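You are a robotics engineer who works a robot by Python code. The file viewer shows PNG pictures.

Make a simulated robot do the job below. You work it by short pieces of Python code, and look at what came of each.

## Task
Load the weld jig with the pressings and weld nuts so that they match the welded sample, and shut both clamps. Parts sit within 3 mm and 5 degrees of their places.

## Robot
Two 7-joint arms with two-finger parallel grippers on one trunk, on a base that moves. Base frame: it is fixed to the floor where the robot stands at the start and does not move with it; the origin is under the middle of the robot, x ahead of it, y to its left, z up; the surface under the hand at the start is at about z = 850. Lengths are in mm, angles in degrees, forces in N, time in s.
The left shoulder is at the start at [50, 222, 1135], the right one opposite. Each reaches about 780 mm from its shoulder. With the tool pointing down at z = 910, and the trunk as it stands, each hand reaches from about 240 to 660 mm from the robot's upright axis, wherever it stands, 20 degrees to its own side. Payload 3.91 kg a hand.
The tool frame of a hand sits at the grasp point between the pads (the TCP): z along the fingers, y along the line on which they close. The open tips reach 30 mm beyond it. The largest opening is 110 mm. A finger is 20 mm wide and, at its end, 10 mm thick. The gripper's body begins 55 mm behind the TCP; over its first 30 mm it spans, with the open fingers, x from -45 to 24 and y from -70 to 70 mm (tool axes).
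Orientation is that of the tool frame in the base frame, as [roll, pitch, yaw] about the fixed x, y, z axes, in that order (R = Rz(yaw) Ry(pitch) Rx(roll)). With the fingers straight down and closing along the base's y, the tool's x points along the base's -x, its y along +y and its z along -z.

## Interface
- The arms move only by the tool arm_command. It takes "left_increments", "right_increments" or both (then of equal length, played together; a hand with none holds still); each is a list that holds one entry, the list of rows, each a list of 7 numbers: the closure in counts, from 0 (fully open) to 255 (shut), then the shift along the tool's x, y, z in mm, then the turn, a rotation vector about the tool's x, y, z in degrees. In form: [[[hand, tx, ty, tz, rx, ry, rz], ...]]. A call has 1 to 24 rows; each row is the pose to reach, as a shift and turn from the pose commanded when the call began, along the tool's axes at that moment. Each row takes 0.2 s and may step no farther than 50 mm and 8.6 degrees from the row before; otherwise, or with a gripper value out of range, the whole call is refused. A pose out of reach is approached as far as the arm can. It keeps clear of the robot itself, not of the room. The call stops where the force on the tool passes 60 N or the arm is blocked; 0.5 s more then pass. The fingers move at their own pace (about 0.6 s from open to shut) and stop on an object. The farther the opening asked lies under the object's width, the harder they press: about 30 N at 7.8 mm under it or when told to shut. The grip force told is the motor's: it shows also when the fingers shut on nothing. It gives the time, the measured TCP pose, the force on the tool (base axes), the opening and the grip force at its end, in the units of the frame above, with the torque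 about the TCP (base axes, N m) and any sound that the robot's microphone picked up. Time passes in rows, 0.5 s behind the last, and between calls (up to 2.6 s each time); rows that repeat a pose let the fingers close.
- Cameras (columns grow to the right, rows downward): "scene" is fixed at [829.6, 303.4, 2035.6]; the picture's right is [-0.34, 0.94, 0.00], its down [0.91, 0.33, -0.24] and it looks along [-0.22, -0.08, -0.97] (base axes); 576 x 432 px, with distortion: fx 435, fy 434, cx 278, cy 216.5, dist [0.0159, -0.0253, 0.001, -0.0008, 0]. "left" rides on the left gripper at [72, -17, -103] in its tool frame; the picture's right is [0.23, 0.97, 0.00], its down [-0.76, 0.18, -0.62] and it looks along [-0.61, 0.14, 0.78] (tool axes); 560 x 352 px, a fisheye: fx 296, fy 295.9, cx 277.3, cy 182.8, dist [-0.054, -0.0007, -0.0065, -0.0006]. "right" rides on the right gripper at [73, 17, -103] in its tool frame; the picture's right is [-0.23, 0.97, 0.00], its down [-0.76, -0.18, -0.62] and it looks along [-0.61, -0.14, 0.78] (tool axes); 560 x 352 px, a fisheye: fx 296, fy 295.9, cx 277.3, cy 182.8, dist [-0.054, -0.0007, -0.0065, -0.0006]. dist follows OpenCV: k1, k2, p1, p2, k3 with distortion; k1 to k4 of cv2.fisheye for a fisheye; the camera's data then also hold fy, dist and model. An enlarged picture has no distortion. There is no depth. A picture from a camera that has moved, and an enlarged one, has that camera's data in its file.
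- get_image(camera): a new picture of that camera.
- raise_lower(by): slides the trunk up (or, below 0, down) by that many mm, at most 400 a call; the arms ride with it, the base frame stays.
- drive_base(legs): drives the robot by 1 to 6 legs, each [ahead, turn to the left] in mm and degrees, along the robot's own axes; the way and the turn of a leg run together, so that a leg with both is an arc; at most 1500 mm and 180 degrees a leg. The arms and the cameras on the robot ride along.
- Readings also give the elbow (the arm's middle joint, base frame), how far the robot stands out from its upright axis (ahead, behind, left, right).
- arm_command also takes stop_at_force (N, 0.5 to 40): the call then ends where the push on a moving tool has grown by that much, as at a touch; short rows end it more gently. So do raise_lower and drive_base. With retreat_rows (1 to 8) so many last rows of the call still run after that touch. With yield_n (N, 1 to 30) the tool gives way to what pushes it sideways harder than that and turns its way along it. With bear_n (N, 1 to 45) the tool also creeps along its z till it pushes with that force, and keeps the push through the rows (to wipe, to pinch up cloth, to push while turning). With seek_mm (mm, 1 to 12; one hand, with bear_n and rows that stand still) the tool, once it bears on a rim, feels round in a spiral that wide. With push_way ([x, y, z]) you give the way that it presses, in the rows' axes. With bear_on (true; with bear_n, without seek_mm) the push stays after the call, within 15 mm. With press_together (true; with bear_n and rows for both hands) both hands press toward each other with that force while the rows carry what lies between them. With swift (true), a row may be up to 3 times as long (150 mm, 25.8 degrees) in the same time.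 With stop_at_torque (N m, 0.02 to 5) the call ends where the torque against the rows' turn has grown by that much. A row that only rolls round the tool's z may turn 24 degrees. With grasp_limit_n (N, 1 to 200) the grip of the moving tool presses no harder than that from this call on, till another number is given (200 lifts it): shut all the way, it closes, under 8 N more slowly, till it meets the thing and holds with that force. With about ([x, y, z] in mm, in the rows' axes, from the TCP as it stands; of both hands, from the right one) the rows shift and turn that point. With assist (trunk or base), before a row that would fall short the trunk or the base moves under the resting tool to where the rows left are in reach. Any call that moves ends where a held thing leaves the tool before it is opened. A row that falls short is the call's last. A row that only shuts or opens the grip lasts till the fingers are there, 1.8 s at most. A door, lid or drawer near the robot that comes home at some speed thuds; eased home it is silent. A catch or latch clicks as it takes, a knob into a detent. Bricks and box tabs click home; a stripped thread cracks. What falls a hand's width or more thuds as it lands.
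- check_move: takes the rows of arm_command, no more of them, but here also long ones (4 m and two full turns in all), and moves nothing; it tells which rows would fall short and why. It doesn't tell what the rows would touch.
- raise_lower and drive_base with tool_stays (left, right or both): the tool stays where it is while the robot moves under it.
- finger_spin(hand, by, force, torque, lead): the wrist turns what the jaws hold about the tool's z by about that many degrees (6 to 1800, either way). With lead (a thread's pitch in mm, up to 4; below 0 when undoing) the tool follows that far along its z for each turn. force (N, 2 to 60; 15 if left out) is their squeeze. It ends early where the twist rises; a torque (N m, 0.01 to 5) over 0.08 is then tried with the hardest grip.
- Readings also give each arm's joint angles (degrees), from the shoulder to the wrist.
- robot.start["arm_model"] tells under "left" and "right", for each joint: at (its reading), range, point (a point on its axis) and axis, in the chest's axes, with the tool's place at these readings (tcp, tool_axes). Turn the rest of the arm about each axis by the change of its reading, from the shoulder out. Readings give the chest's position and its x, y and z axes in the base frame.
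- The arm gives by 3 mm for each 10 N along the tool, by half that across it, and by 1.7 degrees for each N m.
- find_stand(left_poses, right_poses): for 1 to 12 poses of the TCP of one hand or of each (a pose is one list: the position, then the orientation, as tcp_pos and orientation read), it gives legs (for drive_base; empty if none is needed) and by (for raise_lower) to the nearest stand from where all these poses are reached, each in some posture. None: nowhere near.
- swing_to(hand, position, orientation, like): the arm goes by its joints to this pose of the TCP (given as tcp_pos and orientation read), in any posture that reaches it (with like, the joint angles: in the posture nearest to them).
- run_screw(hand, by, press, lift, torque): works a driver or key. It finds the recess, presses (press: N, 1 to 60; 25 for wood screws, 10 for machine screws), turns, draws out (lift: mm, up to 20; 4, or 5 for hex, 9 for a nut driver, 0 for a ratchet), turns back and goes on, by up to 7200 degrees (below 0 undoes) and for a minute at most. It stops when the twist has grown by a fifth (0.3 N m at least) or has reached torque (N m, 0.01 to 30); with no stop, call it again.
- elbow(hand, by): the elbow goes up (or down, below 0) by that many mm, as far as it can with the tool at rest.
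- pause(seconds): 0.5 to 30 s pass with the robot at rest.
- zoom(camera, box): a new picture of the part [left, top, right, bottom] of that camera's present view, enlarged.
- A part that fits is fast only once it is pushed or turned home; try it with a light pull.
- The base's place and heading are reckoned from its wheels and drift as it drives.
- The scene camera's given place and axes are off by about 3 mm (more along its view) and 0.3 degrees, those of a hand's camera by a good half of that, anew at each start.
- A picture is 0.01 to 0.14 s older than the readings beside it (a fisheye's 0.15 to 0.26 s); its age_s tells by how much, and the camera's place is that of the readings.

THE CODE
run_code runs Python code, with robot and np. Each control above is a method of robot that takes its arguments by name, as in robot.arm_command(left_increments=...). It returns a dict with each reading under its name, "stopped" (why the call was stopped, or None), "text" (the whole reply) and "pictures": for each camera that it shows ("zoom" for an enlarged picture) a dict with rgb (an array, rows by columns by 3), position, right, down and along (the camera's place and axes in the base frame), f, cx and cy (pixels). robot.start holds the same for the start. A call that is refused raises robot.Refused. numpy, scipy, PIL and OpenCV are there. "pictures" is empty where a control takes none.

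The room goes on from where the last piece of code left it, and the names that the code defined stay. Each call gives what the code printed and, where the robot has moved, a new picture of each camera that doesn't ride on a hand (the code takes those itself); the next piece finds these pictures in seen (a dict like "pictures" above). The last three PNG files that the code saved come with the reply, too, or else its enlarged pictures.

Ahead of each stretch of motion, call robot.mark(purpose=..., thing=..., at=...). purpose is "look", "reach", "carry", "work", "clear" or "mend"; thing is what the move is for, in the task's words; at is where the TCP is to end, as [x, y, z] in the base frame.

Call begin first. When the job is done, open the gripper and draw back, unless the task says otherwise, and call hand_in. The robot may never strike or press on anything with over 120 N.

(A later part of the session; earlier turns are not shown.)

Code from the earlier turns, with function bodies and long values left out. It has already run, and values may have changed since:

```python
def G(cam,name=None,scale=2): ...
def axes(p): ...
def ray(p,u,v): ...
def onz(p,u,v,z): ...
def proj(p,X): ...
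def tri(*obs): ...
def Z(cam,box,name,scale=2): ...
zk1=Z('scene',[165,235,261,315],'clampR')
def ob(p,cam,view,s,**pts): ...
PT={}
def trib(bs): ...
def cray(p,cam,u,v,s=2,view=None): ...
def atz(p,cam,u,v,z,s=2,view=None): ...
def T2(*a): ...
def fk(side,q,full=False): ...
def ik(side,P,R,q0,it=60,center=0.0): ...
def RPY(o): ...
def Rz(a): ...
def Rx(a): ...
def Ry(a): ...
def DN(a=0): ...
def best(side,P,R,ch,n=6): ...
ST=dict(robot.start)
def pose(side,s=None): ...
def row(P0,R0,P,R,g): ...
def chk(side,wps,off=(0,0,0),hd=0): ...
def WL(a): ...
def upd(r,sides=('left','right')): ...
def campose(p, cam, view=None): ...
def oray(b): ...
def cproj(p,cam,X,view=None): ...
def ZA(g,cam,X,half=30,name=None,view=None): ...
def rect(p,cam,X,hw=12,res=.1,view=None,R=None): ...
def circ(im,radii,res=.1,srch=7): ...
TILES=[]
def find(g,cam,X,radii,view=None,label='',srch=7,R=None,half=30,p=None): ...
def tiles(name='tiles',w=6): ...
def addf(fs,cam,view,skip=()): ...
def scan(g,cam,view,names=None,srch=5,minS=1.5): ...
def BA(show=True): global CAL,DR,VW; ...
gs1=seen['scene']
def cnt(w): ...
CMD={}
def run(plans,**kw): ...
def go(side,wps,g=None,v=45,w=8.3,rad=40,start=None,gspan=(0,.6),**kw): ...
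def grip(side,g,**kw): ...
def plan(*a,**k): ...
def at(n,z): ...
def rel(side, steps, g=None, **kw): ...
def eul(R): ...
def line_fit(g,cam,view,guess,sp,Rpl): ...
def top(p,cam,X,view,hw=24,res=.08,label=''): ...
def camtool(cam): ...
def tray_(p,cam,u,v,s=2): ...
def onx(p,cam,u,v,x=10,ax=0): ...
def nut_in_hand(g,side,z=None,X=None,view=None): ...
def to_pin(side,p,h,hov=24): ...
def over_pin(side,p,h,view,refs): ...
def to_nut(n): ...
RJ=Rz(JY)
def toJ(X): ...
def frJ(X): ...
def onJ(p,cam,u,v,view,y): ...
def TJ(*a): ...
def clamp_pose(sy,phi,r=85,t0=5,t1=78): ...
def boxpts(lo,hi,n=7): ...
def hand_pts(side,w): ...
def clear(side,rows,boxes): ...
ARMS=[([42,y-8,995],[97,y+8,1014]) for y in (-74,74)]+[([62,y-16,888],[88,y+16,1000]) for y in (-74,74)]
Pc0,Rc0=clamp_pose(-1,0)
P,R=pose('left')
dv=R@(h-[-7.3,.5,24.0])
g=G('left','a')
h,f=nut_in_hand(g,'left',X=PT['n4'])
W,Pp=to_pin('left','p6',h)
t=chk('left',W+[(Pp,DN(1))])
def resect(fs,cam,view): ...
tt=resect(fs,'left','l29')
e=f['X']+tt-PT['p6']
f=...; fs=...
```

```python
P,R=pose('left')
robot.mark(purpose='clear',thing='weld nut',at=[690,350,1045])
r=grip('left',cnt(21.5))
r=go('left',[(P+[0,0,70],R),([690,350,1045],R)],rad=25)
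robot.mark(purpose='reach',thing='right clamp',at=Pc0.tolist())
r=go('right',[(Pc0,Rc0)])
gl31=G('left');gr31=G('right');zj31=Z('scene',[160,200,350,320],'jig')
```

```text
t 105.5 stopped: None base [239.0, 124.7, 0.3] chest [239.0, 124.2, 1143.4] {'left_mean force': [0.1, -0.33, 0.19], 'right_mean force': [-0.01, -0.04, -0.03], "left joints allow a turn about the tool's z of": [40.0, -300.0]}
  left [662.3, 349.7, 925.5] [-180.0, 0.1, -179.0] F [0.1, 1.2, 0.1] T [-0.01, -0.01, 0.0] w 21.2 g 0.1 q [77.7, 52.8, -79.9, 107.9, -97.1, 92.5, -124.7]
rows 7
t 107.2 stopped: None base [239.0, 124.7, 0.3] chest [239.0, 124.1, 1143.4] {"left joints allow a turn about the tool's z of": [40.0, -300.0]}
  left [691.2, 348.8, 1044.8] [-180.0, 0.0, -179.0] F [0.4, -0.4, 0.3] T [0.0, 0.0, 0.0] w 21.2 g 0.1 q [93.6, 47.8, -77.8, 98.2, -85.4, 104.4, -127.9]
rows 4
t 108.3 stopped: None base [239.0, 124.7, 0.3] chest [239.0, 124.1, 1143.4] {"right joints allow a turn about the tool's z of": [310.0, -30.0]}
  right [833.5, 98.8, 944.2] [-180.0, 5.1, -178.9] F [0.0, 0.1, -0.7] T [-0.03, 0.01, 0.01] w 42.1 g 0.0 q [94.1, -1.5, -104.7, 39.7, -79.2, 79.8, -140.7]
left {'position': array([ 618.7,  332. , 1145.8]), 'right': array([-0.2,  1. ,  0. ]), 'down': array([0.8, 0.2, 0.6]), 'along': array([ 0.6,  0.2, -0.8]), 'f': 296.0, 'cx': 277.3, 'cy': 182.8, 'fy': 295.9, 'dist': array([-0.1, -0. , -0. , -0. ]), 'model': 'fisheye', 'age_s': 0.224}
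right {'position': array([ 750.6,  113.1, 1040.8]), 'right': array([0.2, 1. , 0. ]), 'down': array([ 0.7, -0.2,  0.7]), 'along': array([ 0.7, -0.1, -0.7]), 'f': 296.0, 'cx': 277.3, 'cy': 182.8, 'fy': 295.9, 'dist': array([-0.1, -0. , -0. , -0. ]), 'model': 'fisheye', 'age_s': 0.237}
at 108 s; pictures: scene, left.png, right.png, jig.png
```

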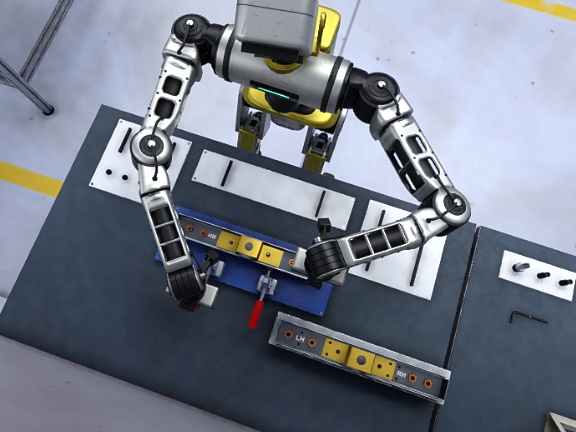

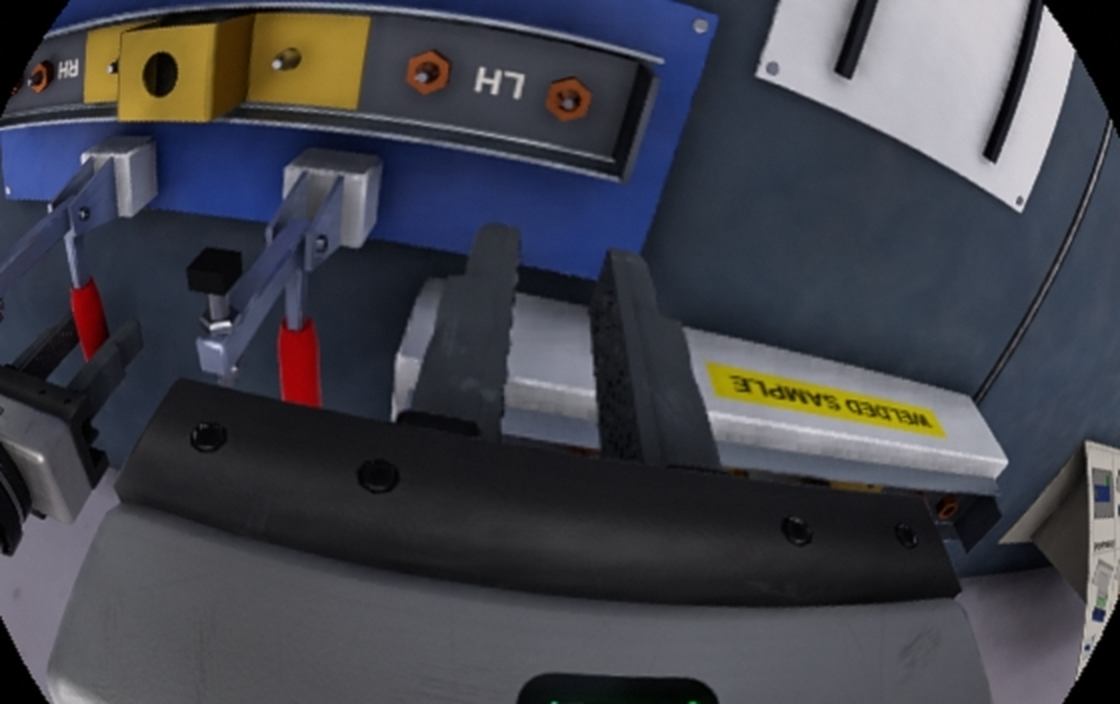

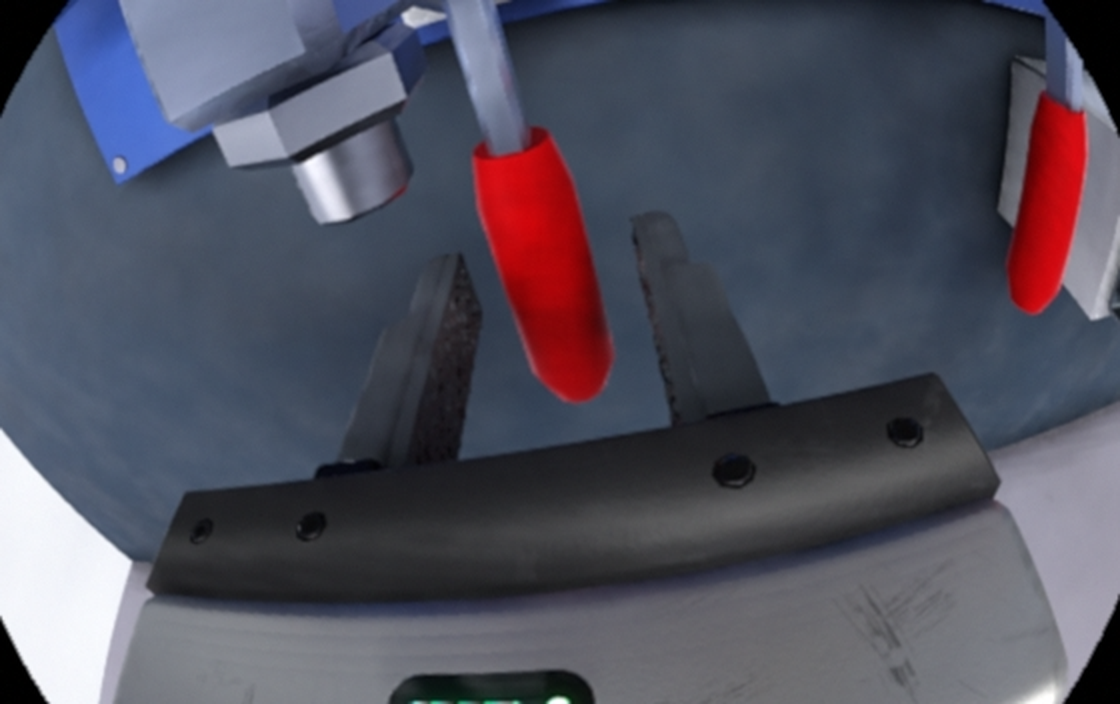

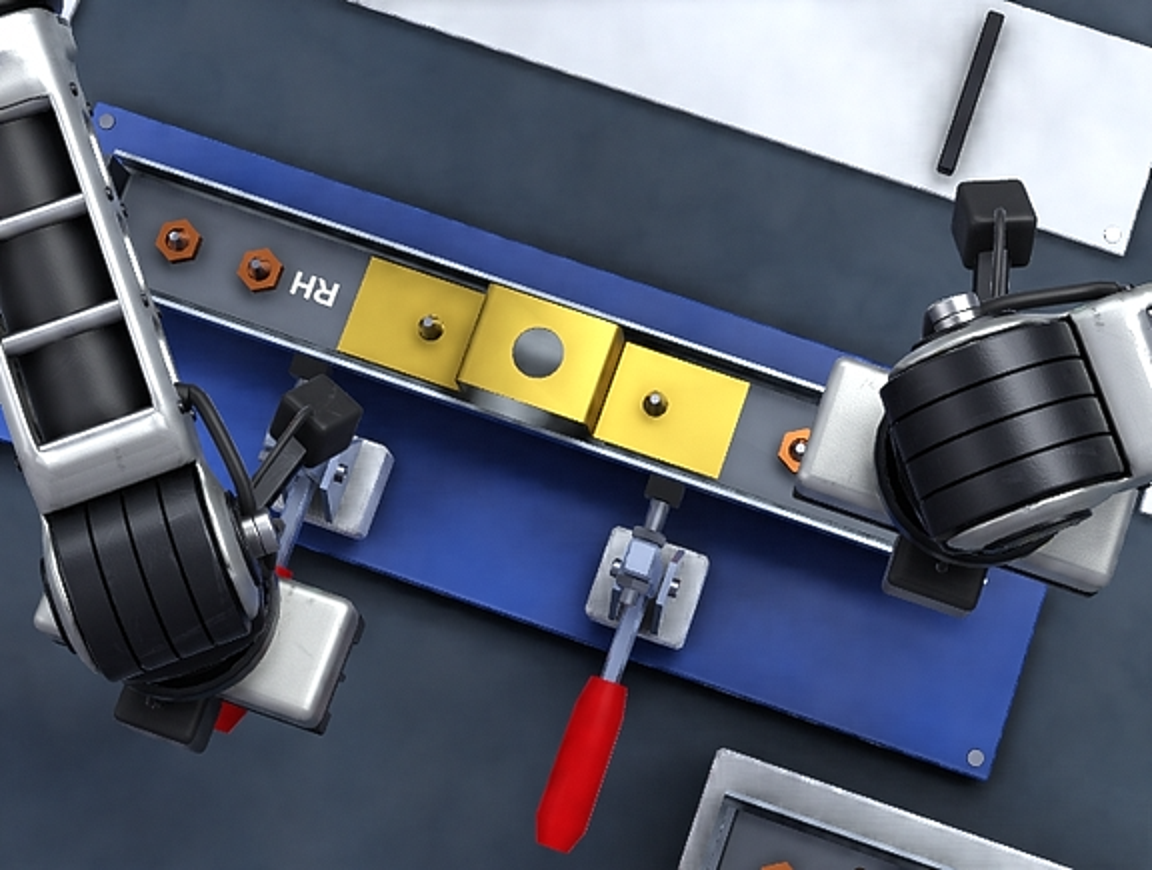

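```python
X=frJ([0,0,931]);a=find(gs1,'scene',X,[10.75,11,11.25],'s','hat');b=find(gl31,'left',X,[10.75,11,11.25],'l31','hat');TILES.clear()
ht=TJ((a['p'],'scene',*a['uv'],1),(b['p'],'left',*b['uv'],1,'l31'));print('hat top',ht)
def swing(side,sy,phis,phi0=0,**kw):
    return run({side:(clamp_pose(sy,phi0),[(*clamp_pose(sy,a),255) for a in phis])},**kw)
if abs(ht[0][2]-931)<3.5:
    robot.mark(purpose='work',thing='right clamp',at=clamp_pose(-1,90)[0].tolist())
    r=grip('right',255)
    r=swing('right',-1,[4,11,19,27,35,43,51,59,67,74,80,84,87,89.5,91.5],stop_at_force=30)
    print(r['text'])
    P,R=pose('right');C=toJ(P+R@[0,0,14]);print(C,np.degrees(np.arctan2(C[2]-929.2,C[0]-75)))
    gl32=G('left');gr32=G('right');kl32=ZA(gl32,'left',frJ([40,-74,930]),55,'kl32')
```

```text
hat top (array([ -0.2,  -0.3, 928.8]), [0.1, 0.1])
t 108.9 stopped: None base [239.0, 124.7, 0.3] chest [239.1, 124.3, 1143.4] {'left_mean force': [0.12, 0.32, 0.29], 'right_mean force': [0.49, 0.78, -0.05], "right joints allow a turn about the tool's z of": [310.0, -30.0]}
  right [833.7, 100.8, 943.5] [179.9, 5.1, -178.9] F [0.4, 2.3, 0.8] T [0.03, 0.01, 0.02] w 20.5 g 30.2 q [94.0, -1.5, -104.6, 39.7, -79.2, 79.8, -140.7]
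t 115.2 stopped: None base [239.0, 124.7, 0.3] chest [237.1, 125.3, 1144.2] {"right joints allow a turn about the tool's z of": [220.0, -150.0], 'heard': 'click'}
  right [733.0, 99.3, 1018.0] [179.5, 79.4, -179.4] F [0.4, 3.5, 2.6] T [-0.03, 0.0, -0.01] w 20.5 g 29.7 q [108.9, 10.1, -126.8, 118.3, -163.0, 91.4, -51.2]
time: 115.2
left_tcp_pos: [692.0, 351.1, 1042.6]
left_orientation: [-180.0, 0.1, -179.0]
left_force: [-0.4, 0.1, 0.5]
left_torque: [-0.02, -0.04, 0.03]
left_gripper_width: 21.2
left_grasp_force: 0.0
left_joint angles: [93.5, 47.8, -77.8, 98.1, -85.6, 104.3, -127.9]
left_elbow: [499.5, 554.6, 1162.0]
right_tcp_pos: [733.0, 99.3, 1018.0]
right_orientation: [179.5, 79.4, -179.4]
right_force: [0.4, 3.5, 2.6]
right_torque: [-0.03, 0.0, -0.01]
right_gripper_width: 20.5
right_grasp_force: 29.7
right_joint angles: [108.9, 10.1, -126.8, 118.3, -163.0, 91.4, -51.2]
right_elbow: [573.9, -134.5, 1230.7]
right joints allow a turn about the tool's z of: [220.0, -150.0]
trunk travel left (down, up): [-385.0, 97.0]
robot x, y, heading: [239.0, 124.7, 0.3]
stands out: [527.0, 293.0, 497.0, 327.0]
chest position: [237.1, 125.3, 1144.2]
chest axes: [[1.0, 0.0012, 0.0002], [-0.0012, 1.0, -0.0004], [-0.0002, 0.0004, 1.0]]
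heard: click
[  72.4  -72.6 1015.4] 91.74667763204417
left {'position': array([ 620.7,  331.7, 1147.3]), 'right': array([-0.2,  1. ,  0. ]), 'down': array([0.8, 0.2, 0.6]), 'along': array([ 0.6,  0.2, -0.8]), 'f': 296.0, 'cx': 277.3, 'cy': 182.8, 'fy': 295.9, 'dist': array([-0.1, -0. , -0. , -0. ]), 'model': 'fisheye', 'age_s': 0.237}
right {'position': array([618.5, 112.9, 967.1]), 'right': array([0. , 1. , 0.2]), 'down': array([-0.5, -0.2,  0.9]), 'along': array([ 0.9, -0.1,  0.5]), 'f': 296.0, 'cx': 277.3, 'cy': 182.8, 'fy': 295.9, 'dist': array([-0.1, -0. , -0. , -0. ]), 'model': 'fisheye', 'age_s': 0.249}
at 115 s; pictures: scene, left.png, right.png, kl32.png
```

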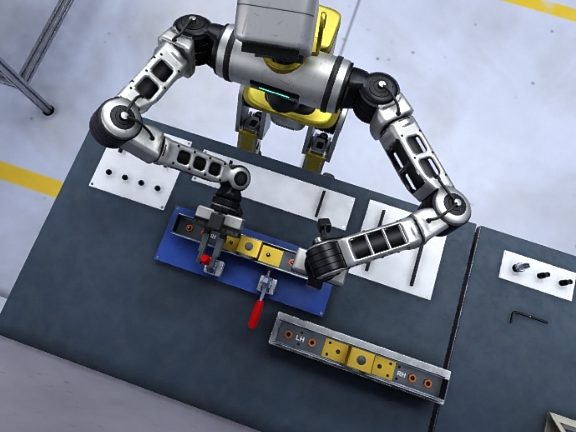

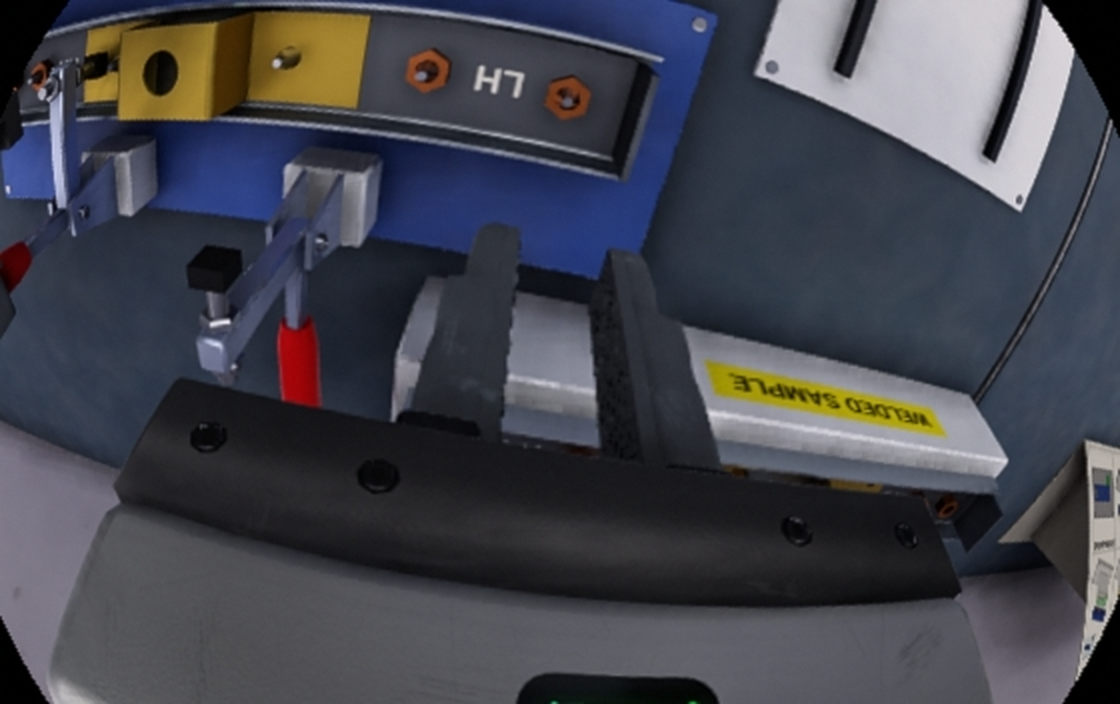

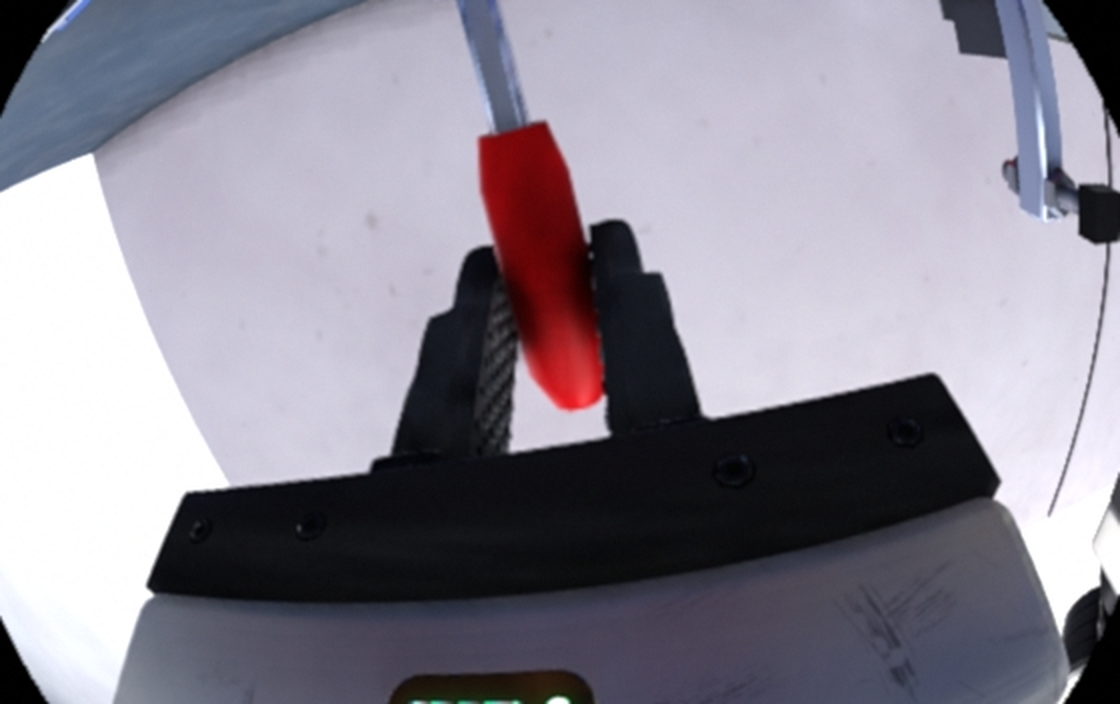

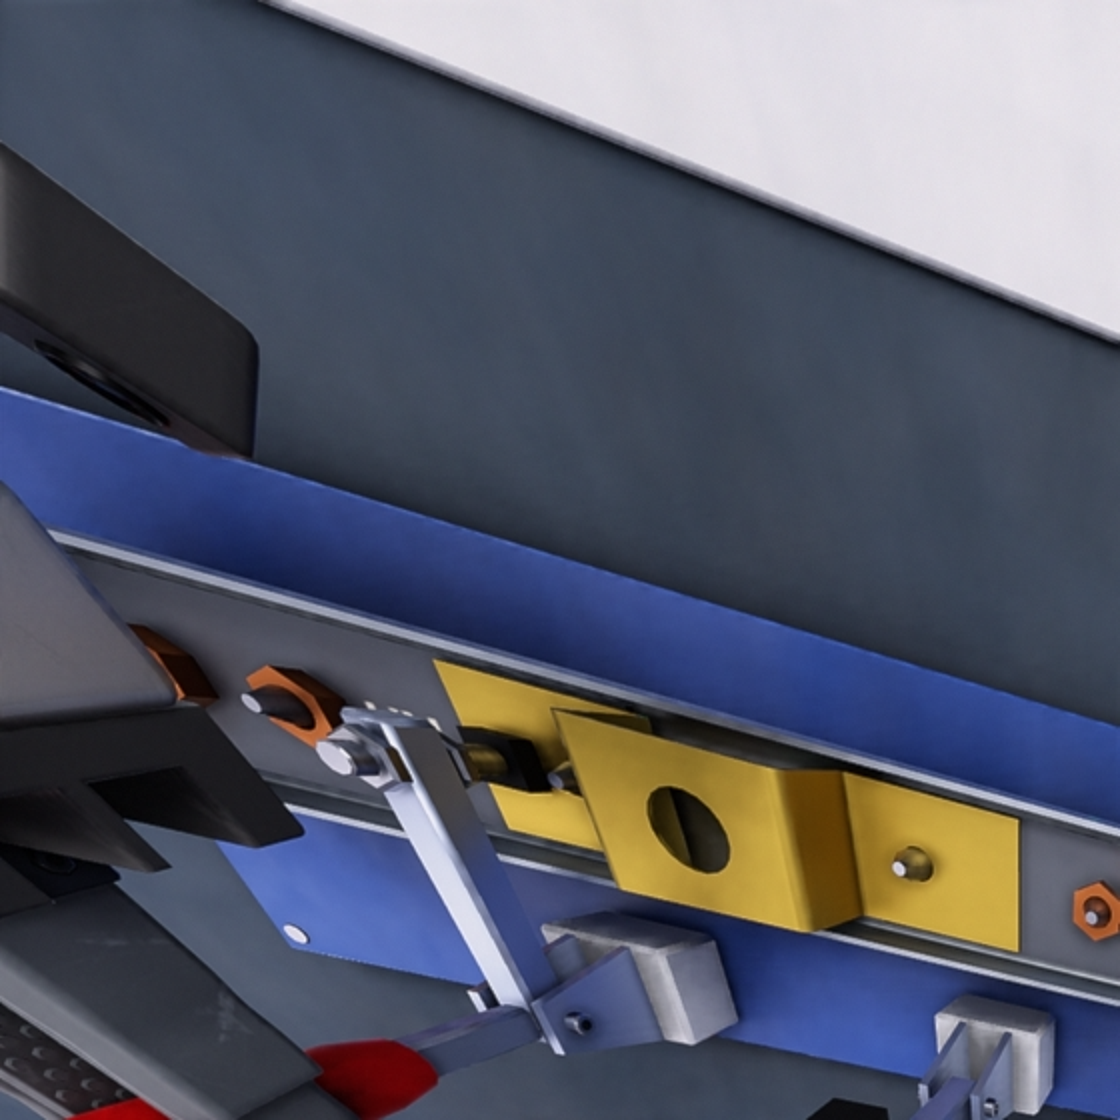

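```python
fl32=scan(gl32,'left','l32',['p2','p4','p5','p6','Jb','Jd','TLd','TLc']);addf(fl32,'left','l32');BA(['l32']);TILES.clear()
print('screw end now',onJ(kl32,'left',335,756,'l32',-74.3),'pivot',onJ(kl32,'left',586,1024,'l32',-59.3))
print('screw end open',onJ(zk1,'scene',483,352,None,-74.3),toJ(atz(zk1,'scene',483,352,1004)))
print('pad low corners',onJ(kl32,'left',549,790,'l32',-67.3),onJ(kl32,'left',531,741,'l32',-67.3))
print('foot corner',toJ(atz(kl32,'left',433,659,896.6,2,'l32')),toJ(atz(kl32,'left',1018,818,896.6,2,'l32')),toJ(atz(kl32,'left',1018,951,896.6,2,'l32')))
X=frJ([0,0,931]);b=find(gl32,'left',X,[10.75,11,11.25],'l32','hat');TILES.clear()
print('hat top',TJ((a['p'],'scene',*a['uv'],1),(b['p'],'left',*b['uv'],1,'l32')))
k2=ZA(gl32,'left',frJ([0,-74,915]),22,'k2',view='l32');k3=Z('scene',[170,215,266,287],'k3')
```

```text
l32 p2 [ 0.5 -0. ] 4.55 2 | l32 p4 [0.8 0. ] 5.25 2 | l32 p5 [0.8 0. ] 4.89 2 | l32 p6 [0.9 0. ] 4.19 2 | l32 Jb [0.9 0.1] 4.06 3.6 | l32 Jd [0.3 0.3] 4.66 3.6 | l32 TLd [1.  0.1] 3.92 3.8 | l32 TLc [1.2 0.2] 4.59 4.0 | 
rms 0.14 [('TLa', 's', 0.9), ('TCc', 'r0', 1.1), ('n4', 'r0', 0.8), ('p5', 'r0', 0.8)] drift [1.3, -0.73, -0.01]
scene [0.72, -0.51, -2.54, 0.1, 0.24, 0.14]
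left [-0.67, -0.59, -0.25, 0.04, 0.04, -0.03]
right [-0.11, 0.46, 0.94, -0.01, -0.05, 0.02]
l32 [0.13, -0.44, -0.36, 0.01, 0.02, -0.04]

screw end now [ -0.1 -74.3 946.8] pivot [ 74.8 -59.3 929. ]
screw end open [  92.2  -74.3 1002.7] [  92.2  -74.1 1004. ]
pad low corners [  6.2 -67.3 897.6] [ -6.8 -67.3 897. ]
foot corner [-21.8 -87.3 896.6] [-22.4  88.2 896.6] [ 21.6  88.1 896.6]
hat top (array([  0.2,  -0.1, 930.9]), [0.1, 0.1])
at 115 s; pictures: k2.png, k3.png
```

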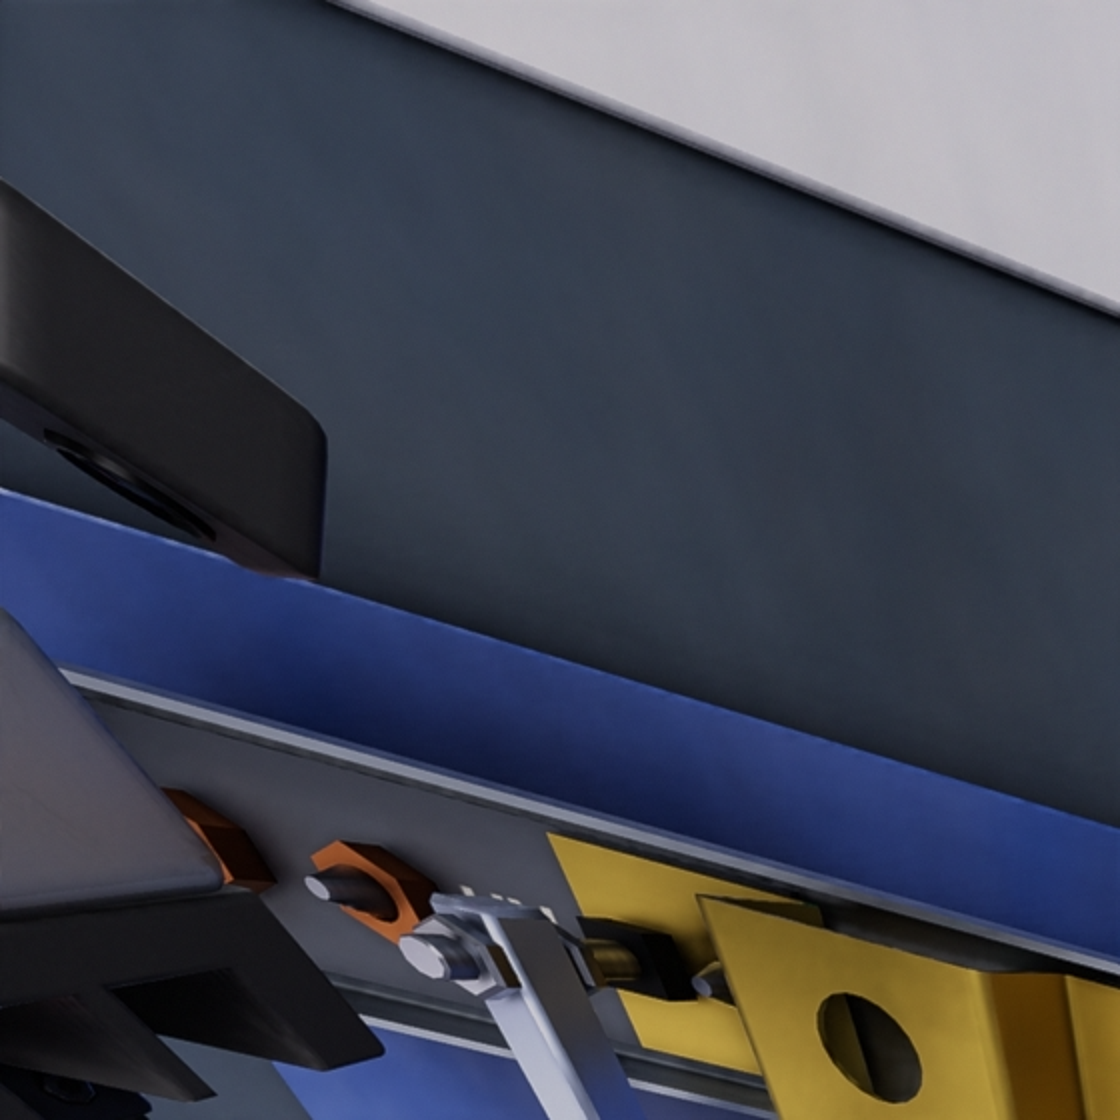

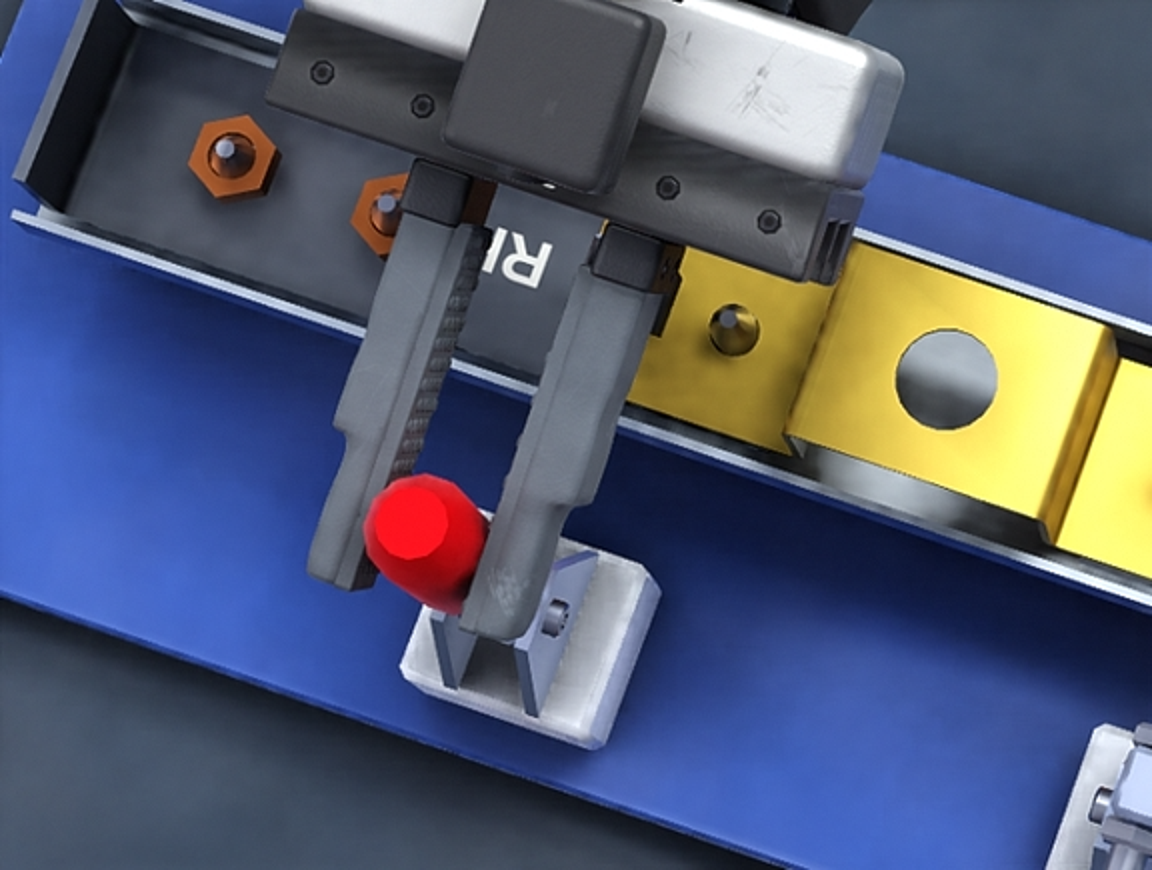

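```python
print('handle top',toJ(atz(k3,'scene',411,523,1044.2)))
P,R=CMD['right']
W=[(P+[-40,0,35],RJ@Ry(-68)@DN(0)),([600,-110,1120],RJ@Ry(-25)@DN(0))]
t=chk('right',W);print(t)
Pl0,Rl0=clamp_pose(1,0)
WL_=[(Pl0+[-14,25,125],Rl0),(Pl0+[-4,0,65],Rl0),(Pl0,Rl0)]
pl=plan('left',WL_,g=cnt(40),gspan=(.4,.7),rad=[45,20]);c=clear('left',pl[1],ARMS+[([128,125,850],[212,560,965])]);print('clear',c)
if 'every row' in t:
    robot.mark(purpose='clear',thing='right clamp',at=[600,-110,1120])
    r=grip('right',cnt(44))
    r=go('right',W,g=0,gspan=(.4,.9),rad=25,start=(P,R))
    t=chk('left',WL_+[clamp_pose(1,a,t1=74) for a in (15,30,45,60,75,93)]);print(t)
    if 'every row' in t and c>10:
        robot.mark(purpose='reach',thing='left clamp',at=Pl0.tolist())
        r=go('left',WL_,g=cnt(40),gspan=(.4,.7),rad=[45,20])
        gl33=G('left')
    k4=Z('scene',[170,215,266,287],'k4')
```

```text
handle top [  75.7  -74.  1044.2]
every row is in reach
clear 13.077258421051056
t 116.0 stopped: None base [239.0, 124.7, 0.3] chest [237.2, 124.9, 1144.2] {'left_mean force': [0.07, 0.18, 0.09], 'right_mean force': [0.1, 0.72, 0.86], "right joints allow a turn about the tool's z of": [220.0, -150.0]}
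  right [733.7, 97.5, 1017.5] [179.4, 79.4, -179.5] F [-1.1, -0.3, 0.7] T [0.0, -0.02, -0.01] w 43.6 g 0.0 q [108.8, 10.1, -127.0, 118.1, -163.2, 91.2, -51.1]
rows 11
t 118.6 stopped: None base [239.0, 124.7, 0.3] chest [238.1, 124.2, 1141.8] {"right joints allow a turn about the tool's z of": [290.0, -50.0]}
  right [600.3, -110.2, 1121.1] [-180.0, 24.9, -178.9] F [-0.5, 0.1, -0.5] T [0.01, 0.02, 0.01] w 109.7 g 0.1 q [138.9, 65.8, -108.0, 131.4, -79.8, 86.3, -117.2]
every row is in reach
rows 10
t 120.8 stopped: None base [239.0, 124.7, 0.3] chest [238.0, 124.2, 1141.8] {"left joints allow a turn about the tool's z of": [30.0, -310.0]}
  left [830.8, 246.5, 943.6] [179.8, 4.9, -178.8] F [0.2, 0.3, 0.6] T [-0.03, 0.01, -0.01] w 41.3 g 0.1 q [86.3, 16.4, -84.4, 55.8, -98.8, 88.1, -139.8]
left {'position': array([ 748.6,  228.6, 1039. ]), 'right': array([-0.2,  1. , -0. ]), 'down': array([0.7, 0.2, 0.7]), 'along': array([ 0.7,  0.2, -0.7]), 'f': 296.0, 'cx': 277.3, 'cy': 182.8, 'fy': 295.9, 'dist': array([-0.1, -0. , -0. , -0. ]), 'model': 'fisheye', 'age_s': 0.23}
at 121 s; pictures: scene, left.png, k4.png
```

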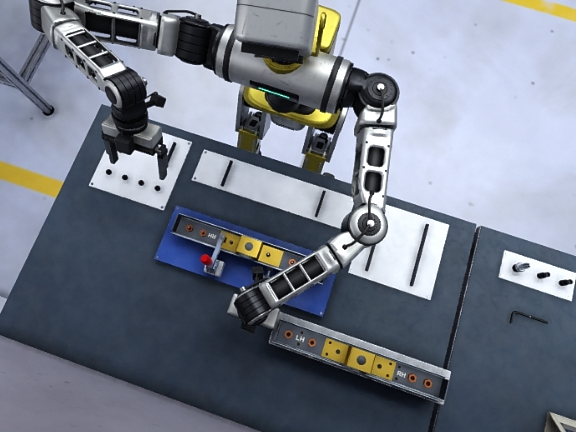

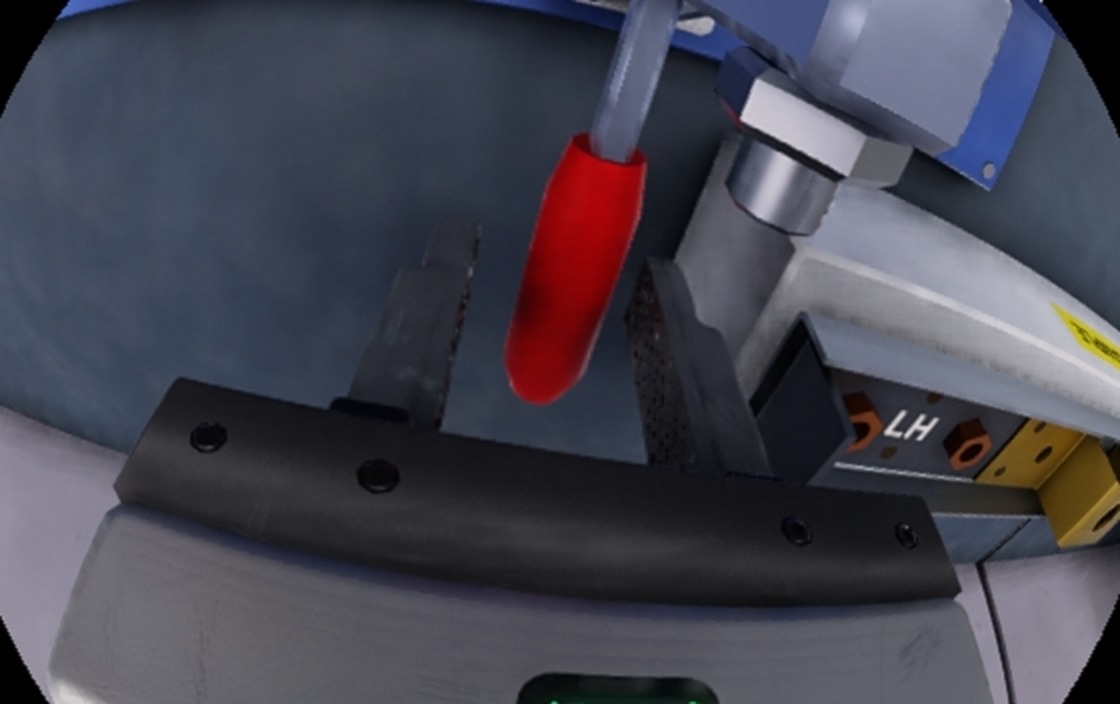

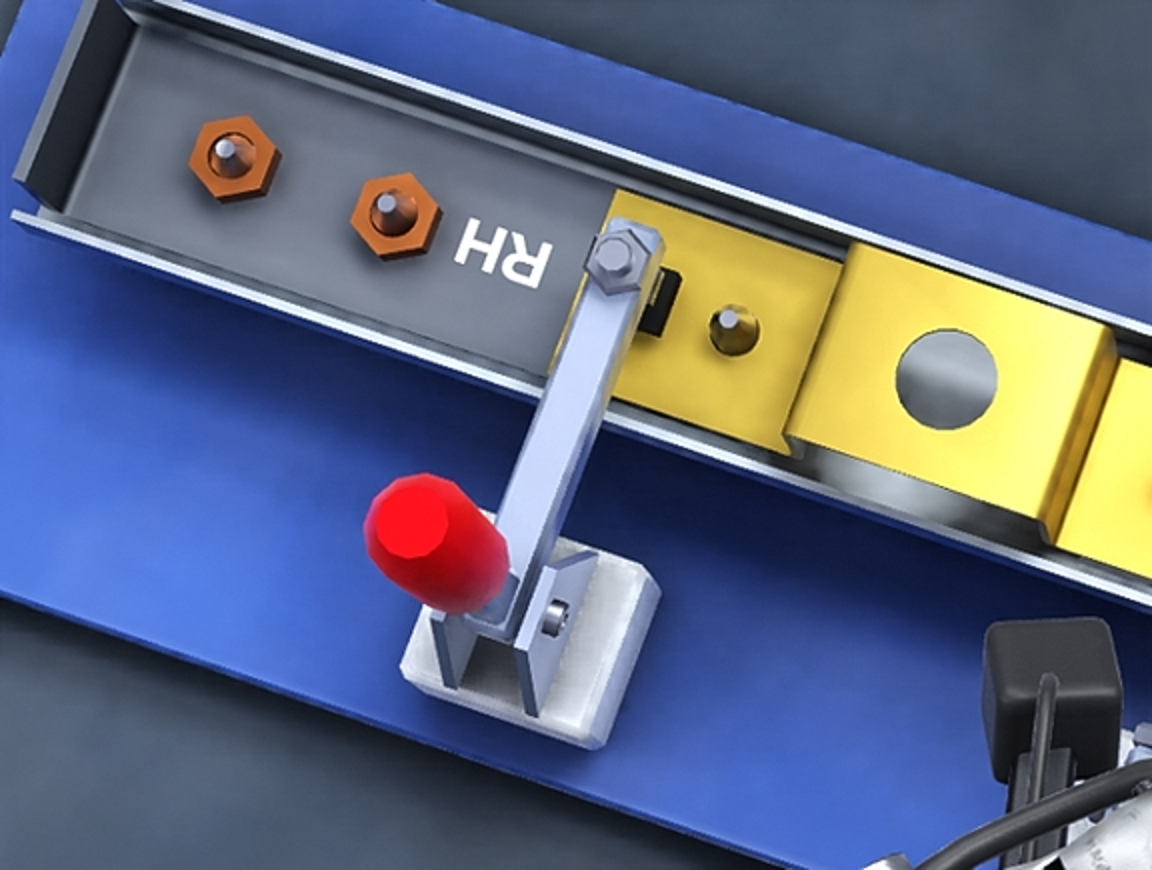

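```python
robot.mark(purpose='work',thing='left clamp',at=clamp_pose(1,90,t1=74)[0].tolist())
r=grip('left',255)
r=run({'left':(clamp_pose(1,0),[(*clamp_pose(1,a,t1=74),255) for a in [4,11,19,27,35,43,51,59,67,74,80,84,87,90,92]])},stop_at_force=30)
k5=Z('scene',[225,230,321,302],'k5')
```

```text
t 121.5 stopped: None base [239.0, 124.7, 0.3] chest [238.0, 124.5, 1141.8] {'left_mean force': [0.16, 0.79, 0.22], 'right_mean force': [-0.18, 0.02, -0.1], "left joints allow a turn about the tool's z of": [30.0, -310.0]}
  left [830.3, 247.3, 942.6] [179.7, 4.9, -178.8] F [0.4, 3.0, -0.1] T [0.05, 0.0, 0.01] w 20.8 g 30.0 q [86.3, 16.5, -84.5, 55.7, -98.9, 88.1, -139.8]
t 127.7 stopped: None base [239.1, 124.7, 0.3] chest [238.1, 125.3, 1144.1] {"left joints allow a turn about the tool's z of": [130.0, -210.0], 'heard': 'click'}
  left [730.5, 246.2, 1019.5] [-179.0, 75.2, -178.0] F [1.7, 4.9, 0.2] T [-0.08, 0.01, -0.03] w 20.8 g 30.5 q [121.8, 20.3, -141.5, 128.8, -163.6, 81.8, -42.5]
at 128 s; pictures: scene, k5.png
```

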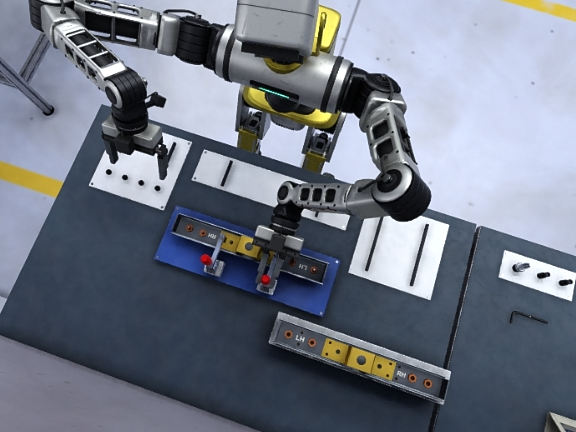

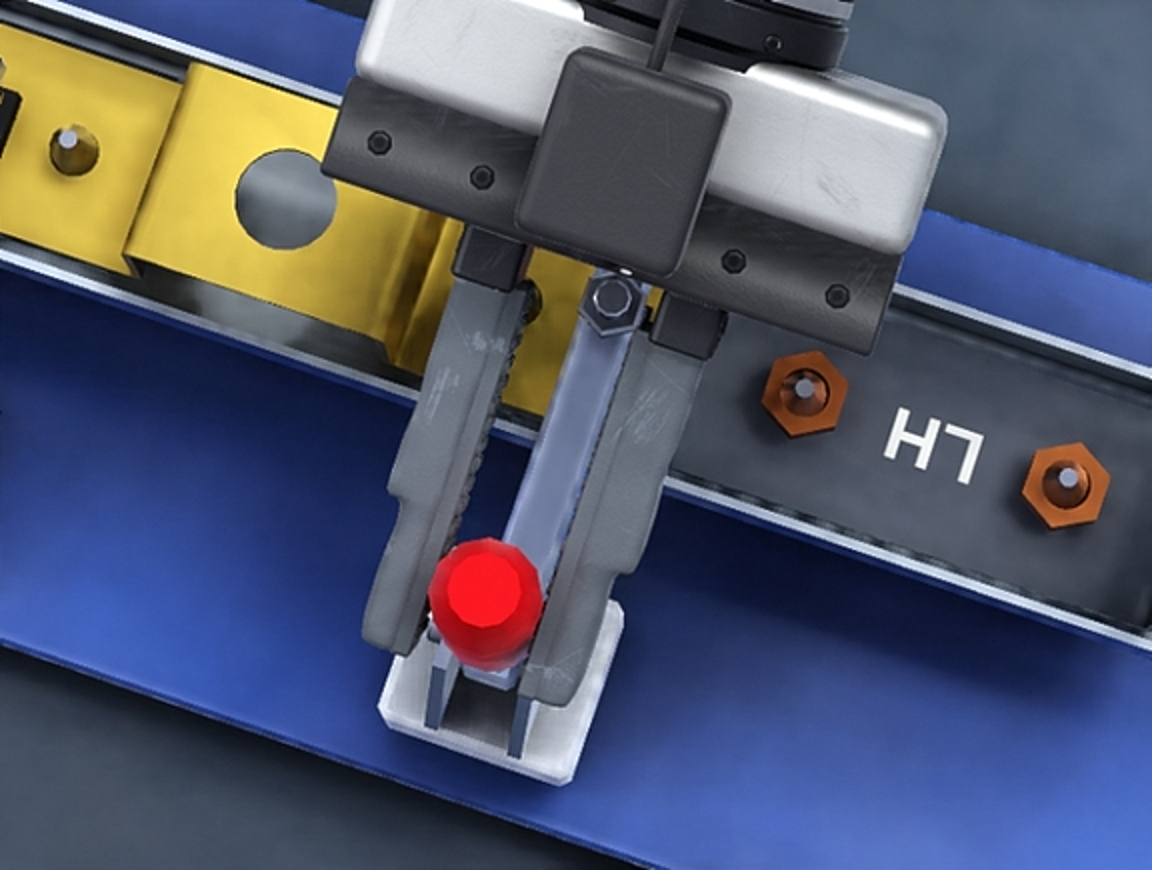

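```python
ht=toJ(atz(k5,'scene',484,592,1044.2));print('handle top',ht)
P,R=CMD['left']
W=[(P+[-35,0,35],RJ@Ry(-62)@DN(0)),([610,400,1130],RJ@Ry(-15)@DN(0))]
t=chk('left',W);print(t)
if 'every row' in t and abs(ht[0]-75.5)<2:
    robot.mark(purpose='clear',thing='left clamp',at=[610,400,1130])
    r=grip('left',cnt(44))
    r=go('left',W,g=0,gspan=(.4,.9),rad=25,start=(P,R))
    gl34=G('left');gr34=G('right','a')
    zj34=Z('scene',[160,200,350,320],'jig')
    fin=ZA(gl34,'left',frJ([20,40,920]),100,'fin')
```

```text
handle top [  75.4   74.2 1044.2]
every row is in reach
t 128.7 stopped: None base [239.0, 124.7, 0.3] chest [237.9, 124.8, 1144.1] {'left_mean force': [0.3, 0.15, -0.12], 'right_mean force': [-0.01, 0.27, 0.08], "left joints allow a turn about the tool's z of": [130.0, -210.0]}
  left [730.3, 246.0, 1019.4] [-179.0, 75.2, -178.0] F [0.6, 0.1, 0.2] T [-0.03, -0.02, 0.0] w 43.6 g 0.0 q [121.7, 20.4, -141.5, 128.8, -163.7, 81.7, -42.5]
rows 10
t 131.2 stopped: None base [239.0, 124.7, 0.3] chest [238.0, 124.8, 1144.3] {"left joints allow a turn about the tool's z of": [40.0, -300.0]}
  left [609.2, 399.5, 1132.2] [-179.8, 14.8, -179.2] F [0.7, -0.7, 0.4] T [0.02, -0.02, 0.01] w 108.7 g 0.2 q [145.4, 65.3, -117.5, 119.9, -71.1, 91.1, -128.6]
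left {'position': array([ 513.9,  381.7, 1213.6]), 'right': array([-0.2,  1. , -0.1]), 'down': array([0.6, 0.2, 0.8]), 'along': array([ 0.8,  0.2, -0.6]), 'f': 296.0, 'cx': 277.3, 'cy': 182.8, 'fy': 295.9, 'dist': array([-0.1, -0. , -0. , -0. ]), 'model': 'fisheye', 'age_s': 0.227}
right {'position': array([ 491.7,  -96. , 1185.5]), 'right': array([0.2, 1. , 0.1]), 'down': array([ 0.4, -0.2,  0.9]), 'along': array([ 0.9, -0.1, -0.5]), 'f': 296.0, 'cx': 277.3, 'cy': 182.8, 'fy': 295.9, 'dist': array([-0.1, -0. , -0. , -0. ]), 'model': 'fisheye', 'age_s': 0.24}
at 131 s; pictures: scene, a.png, jig.png, fin.png
```

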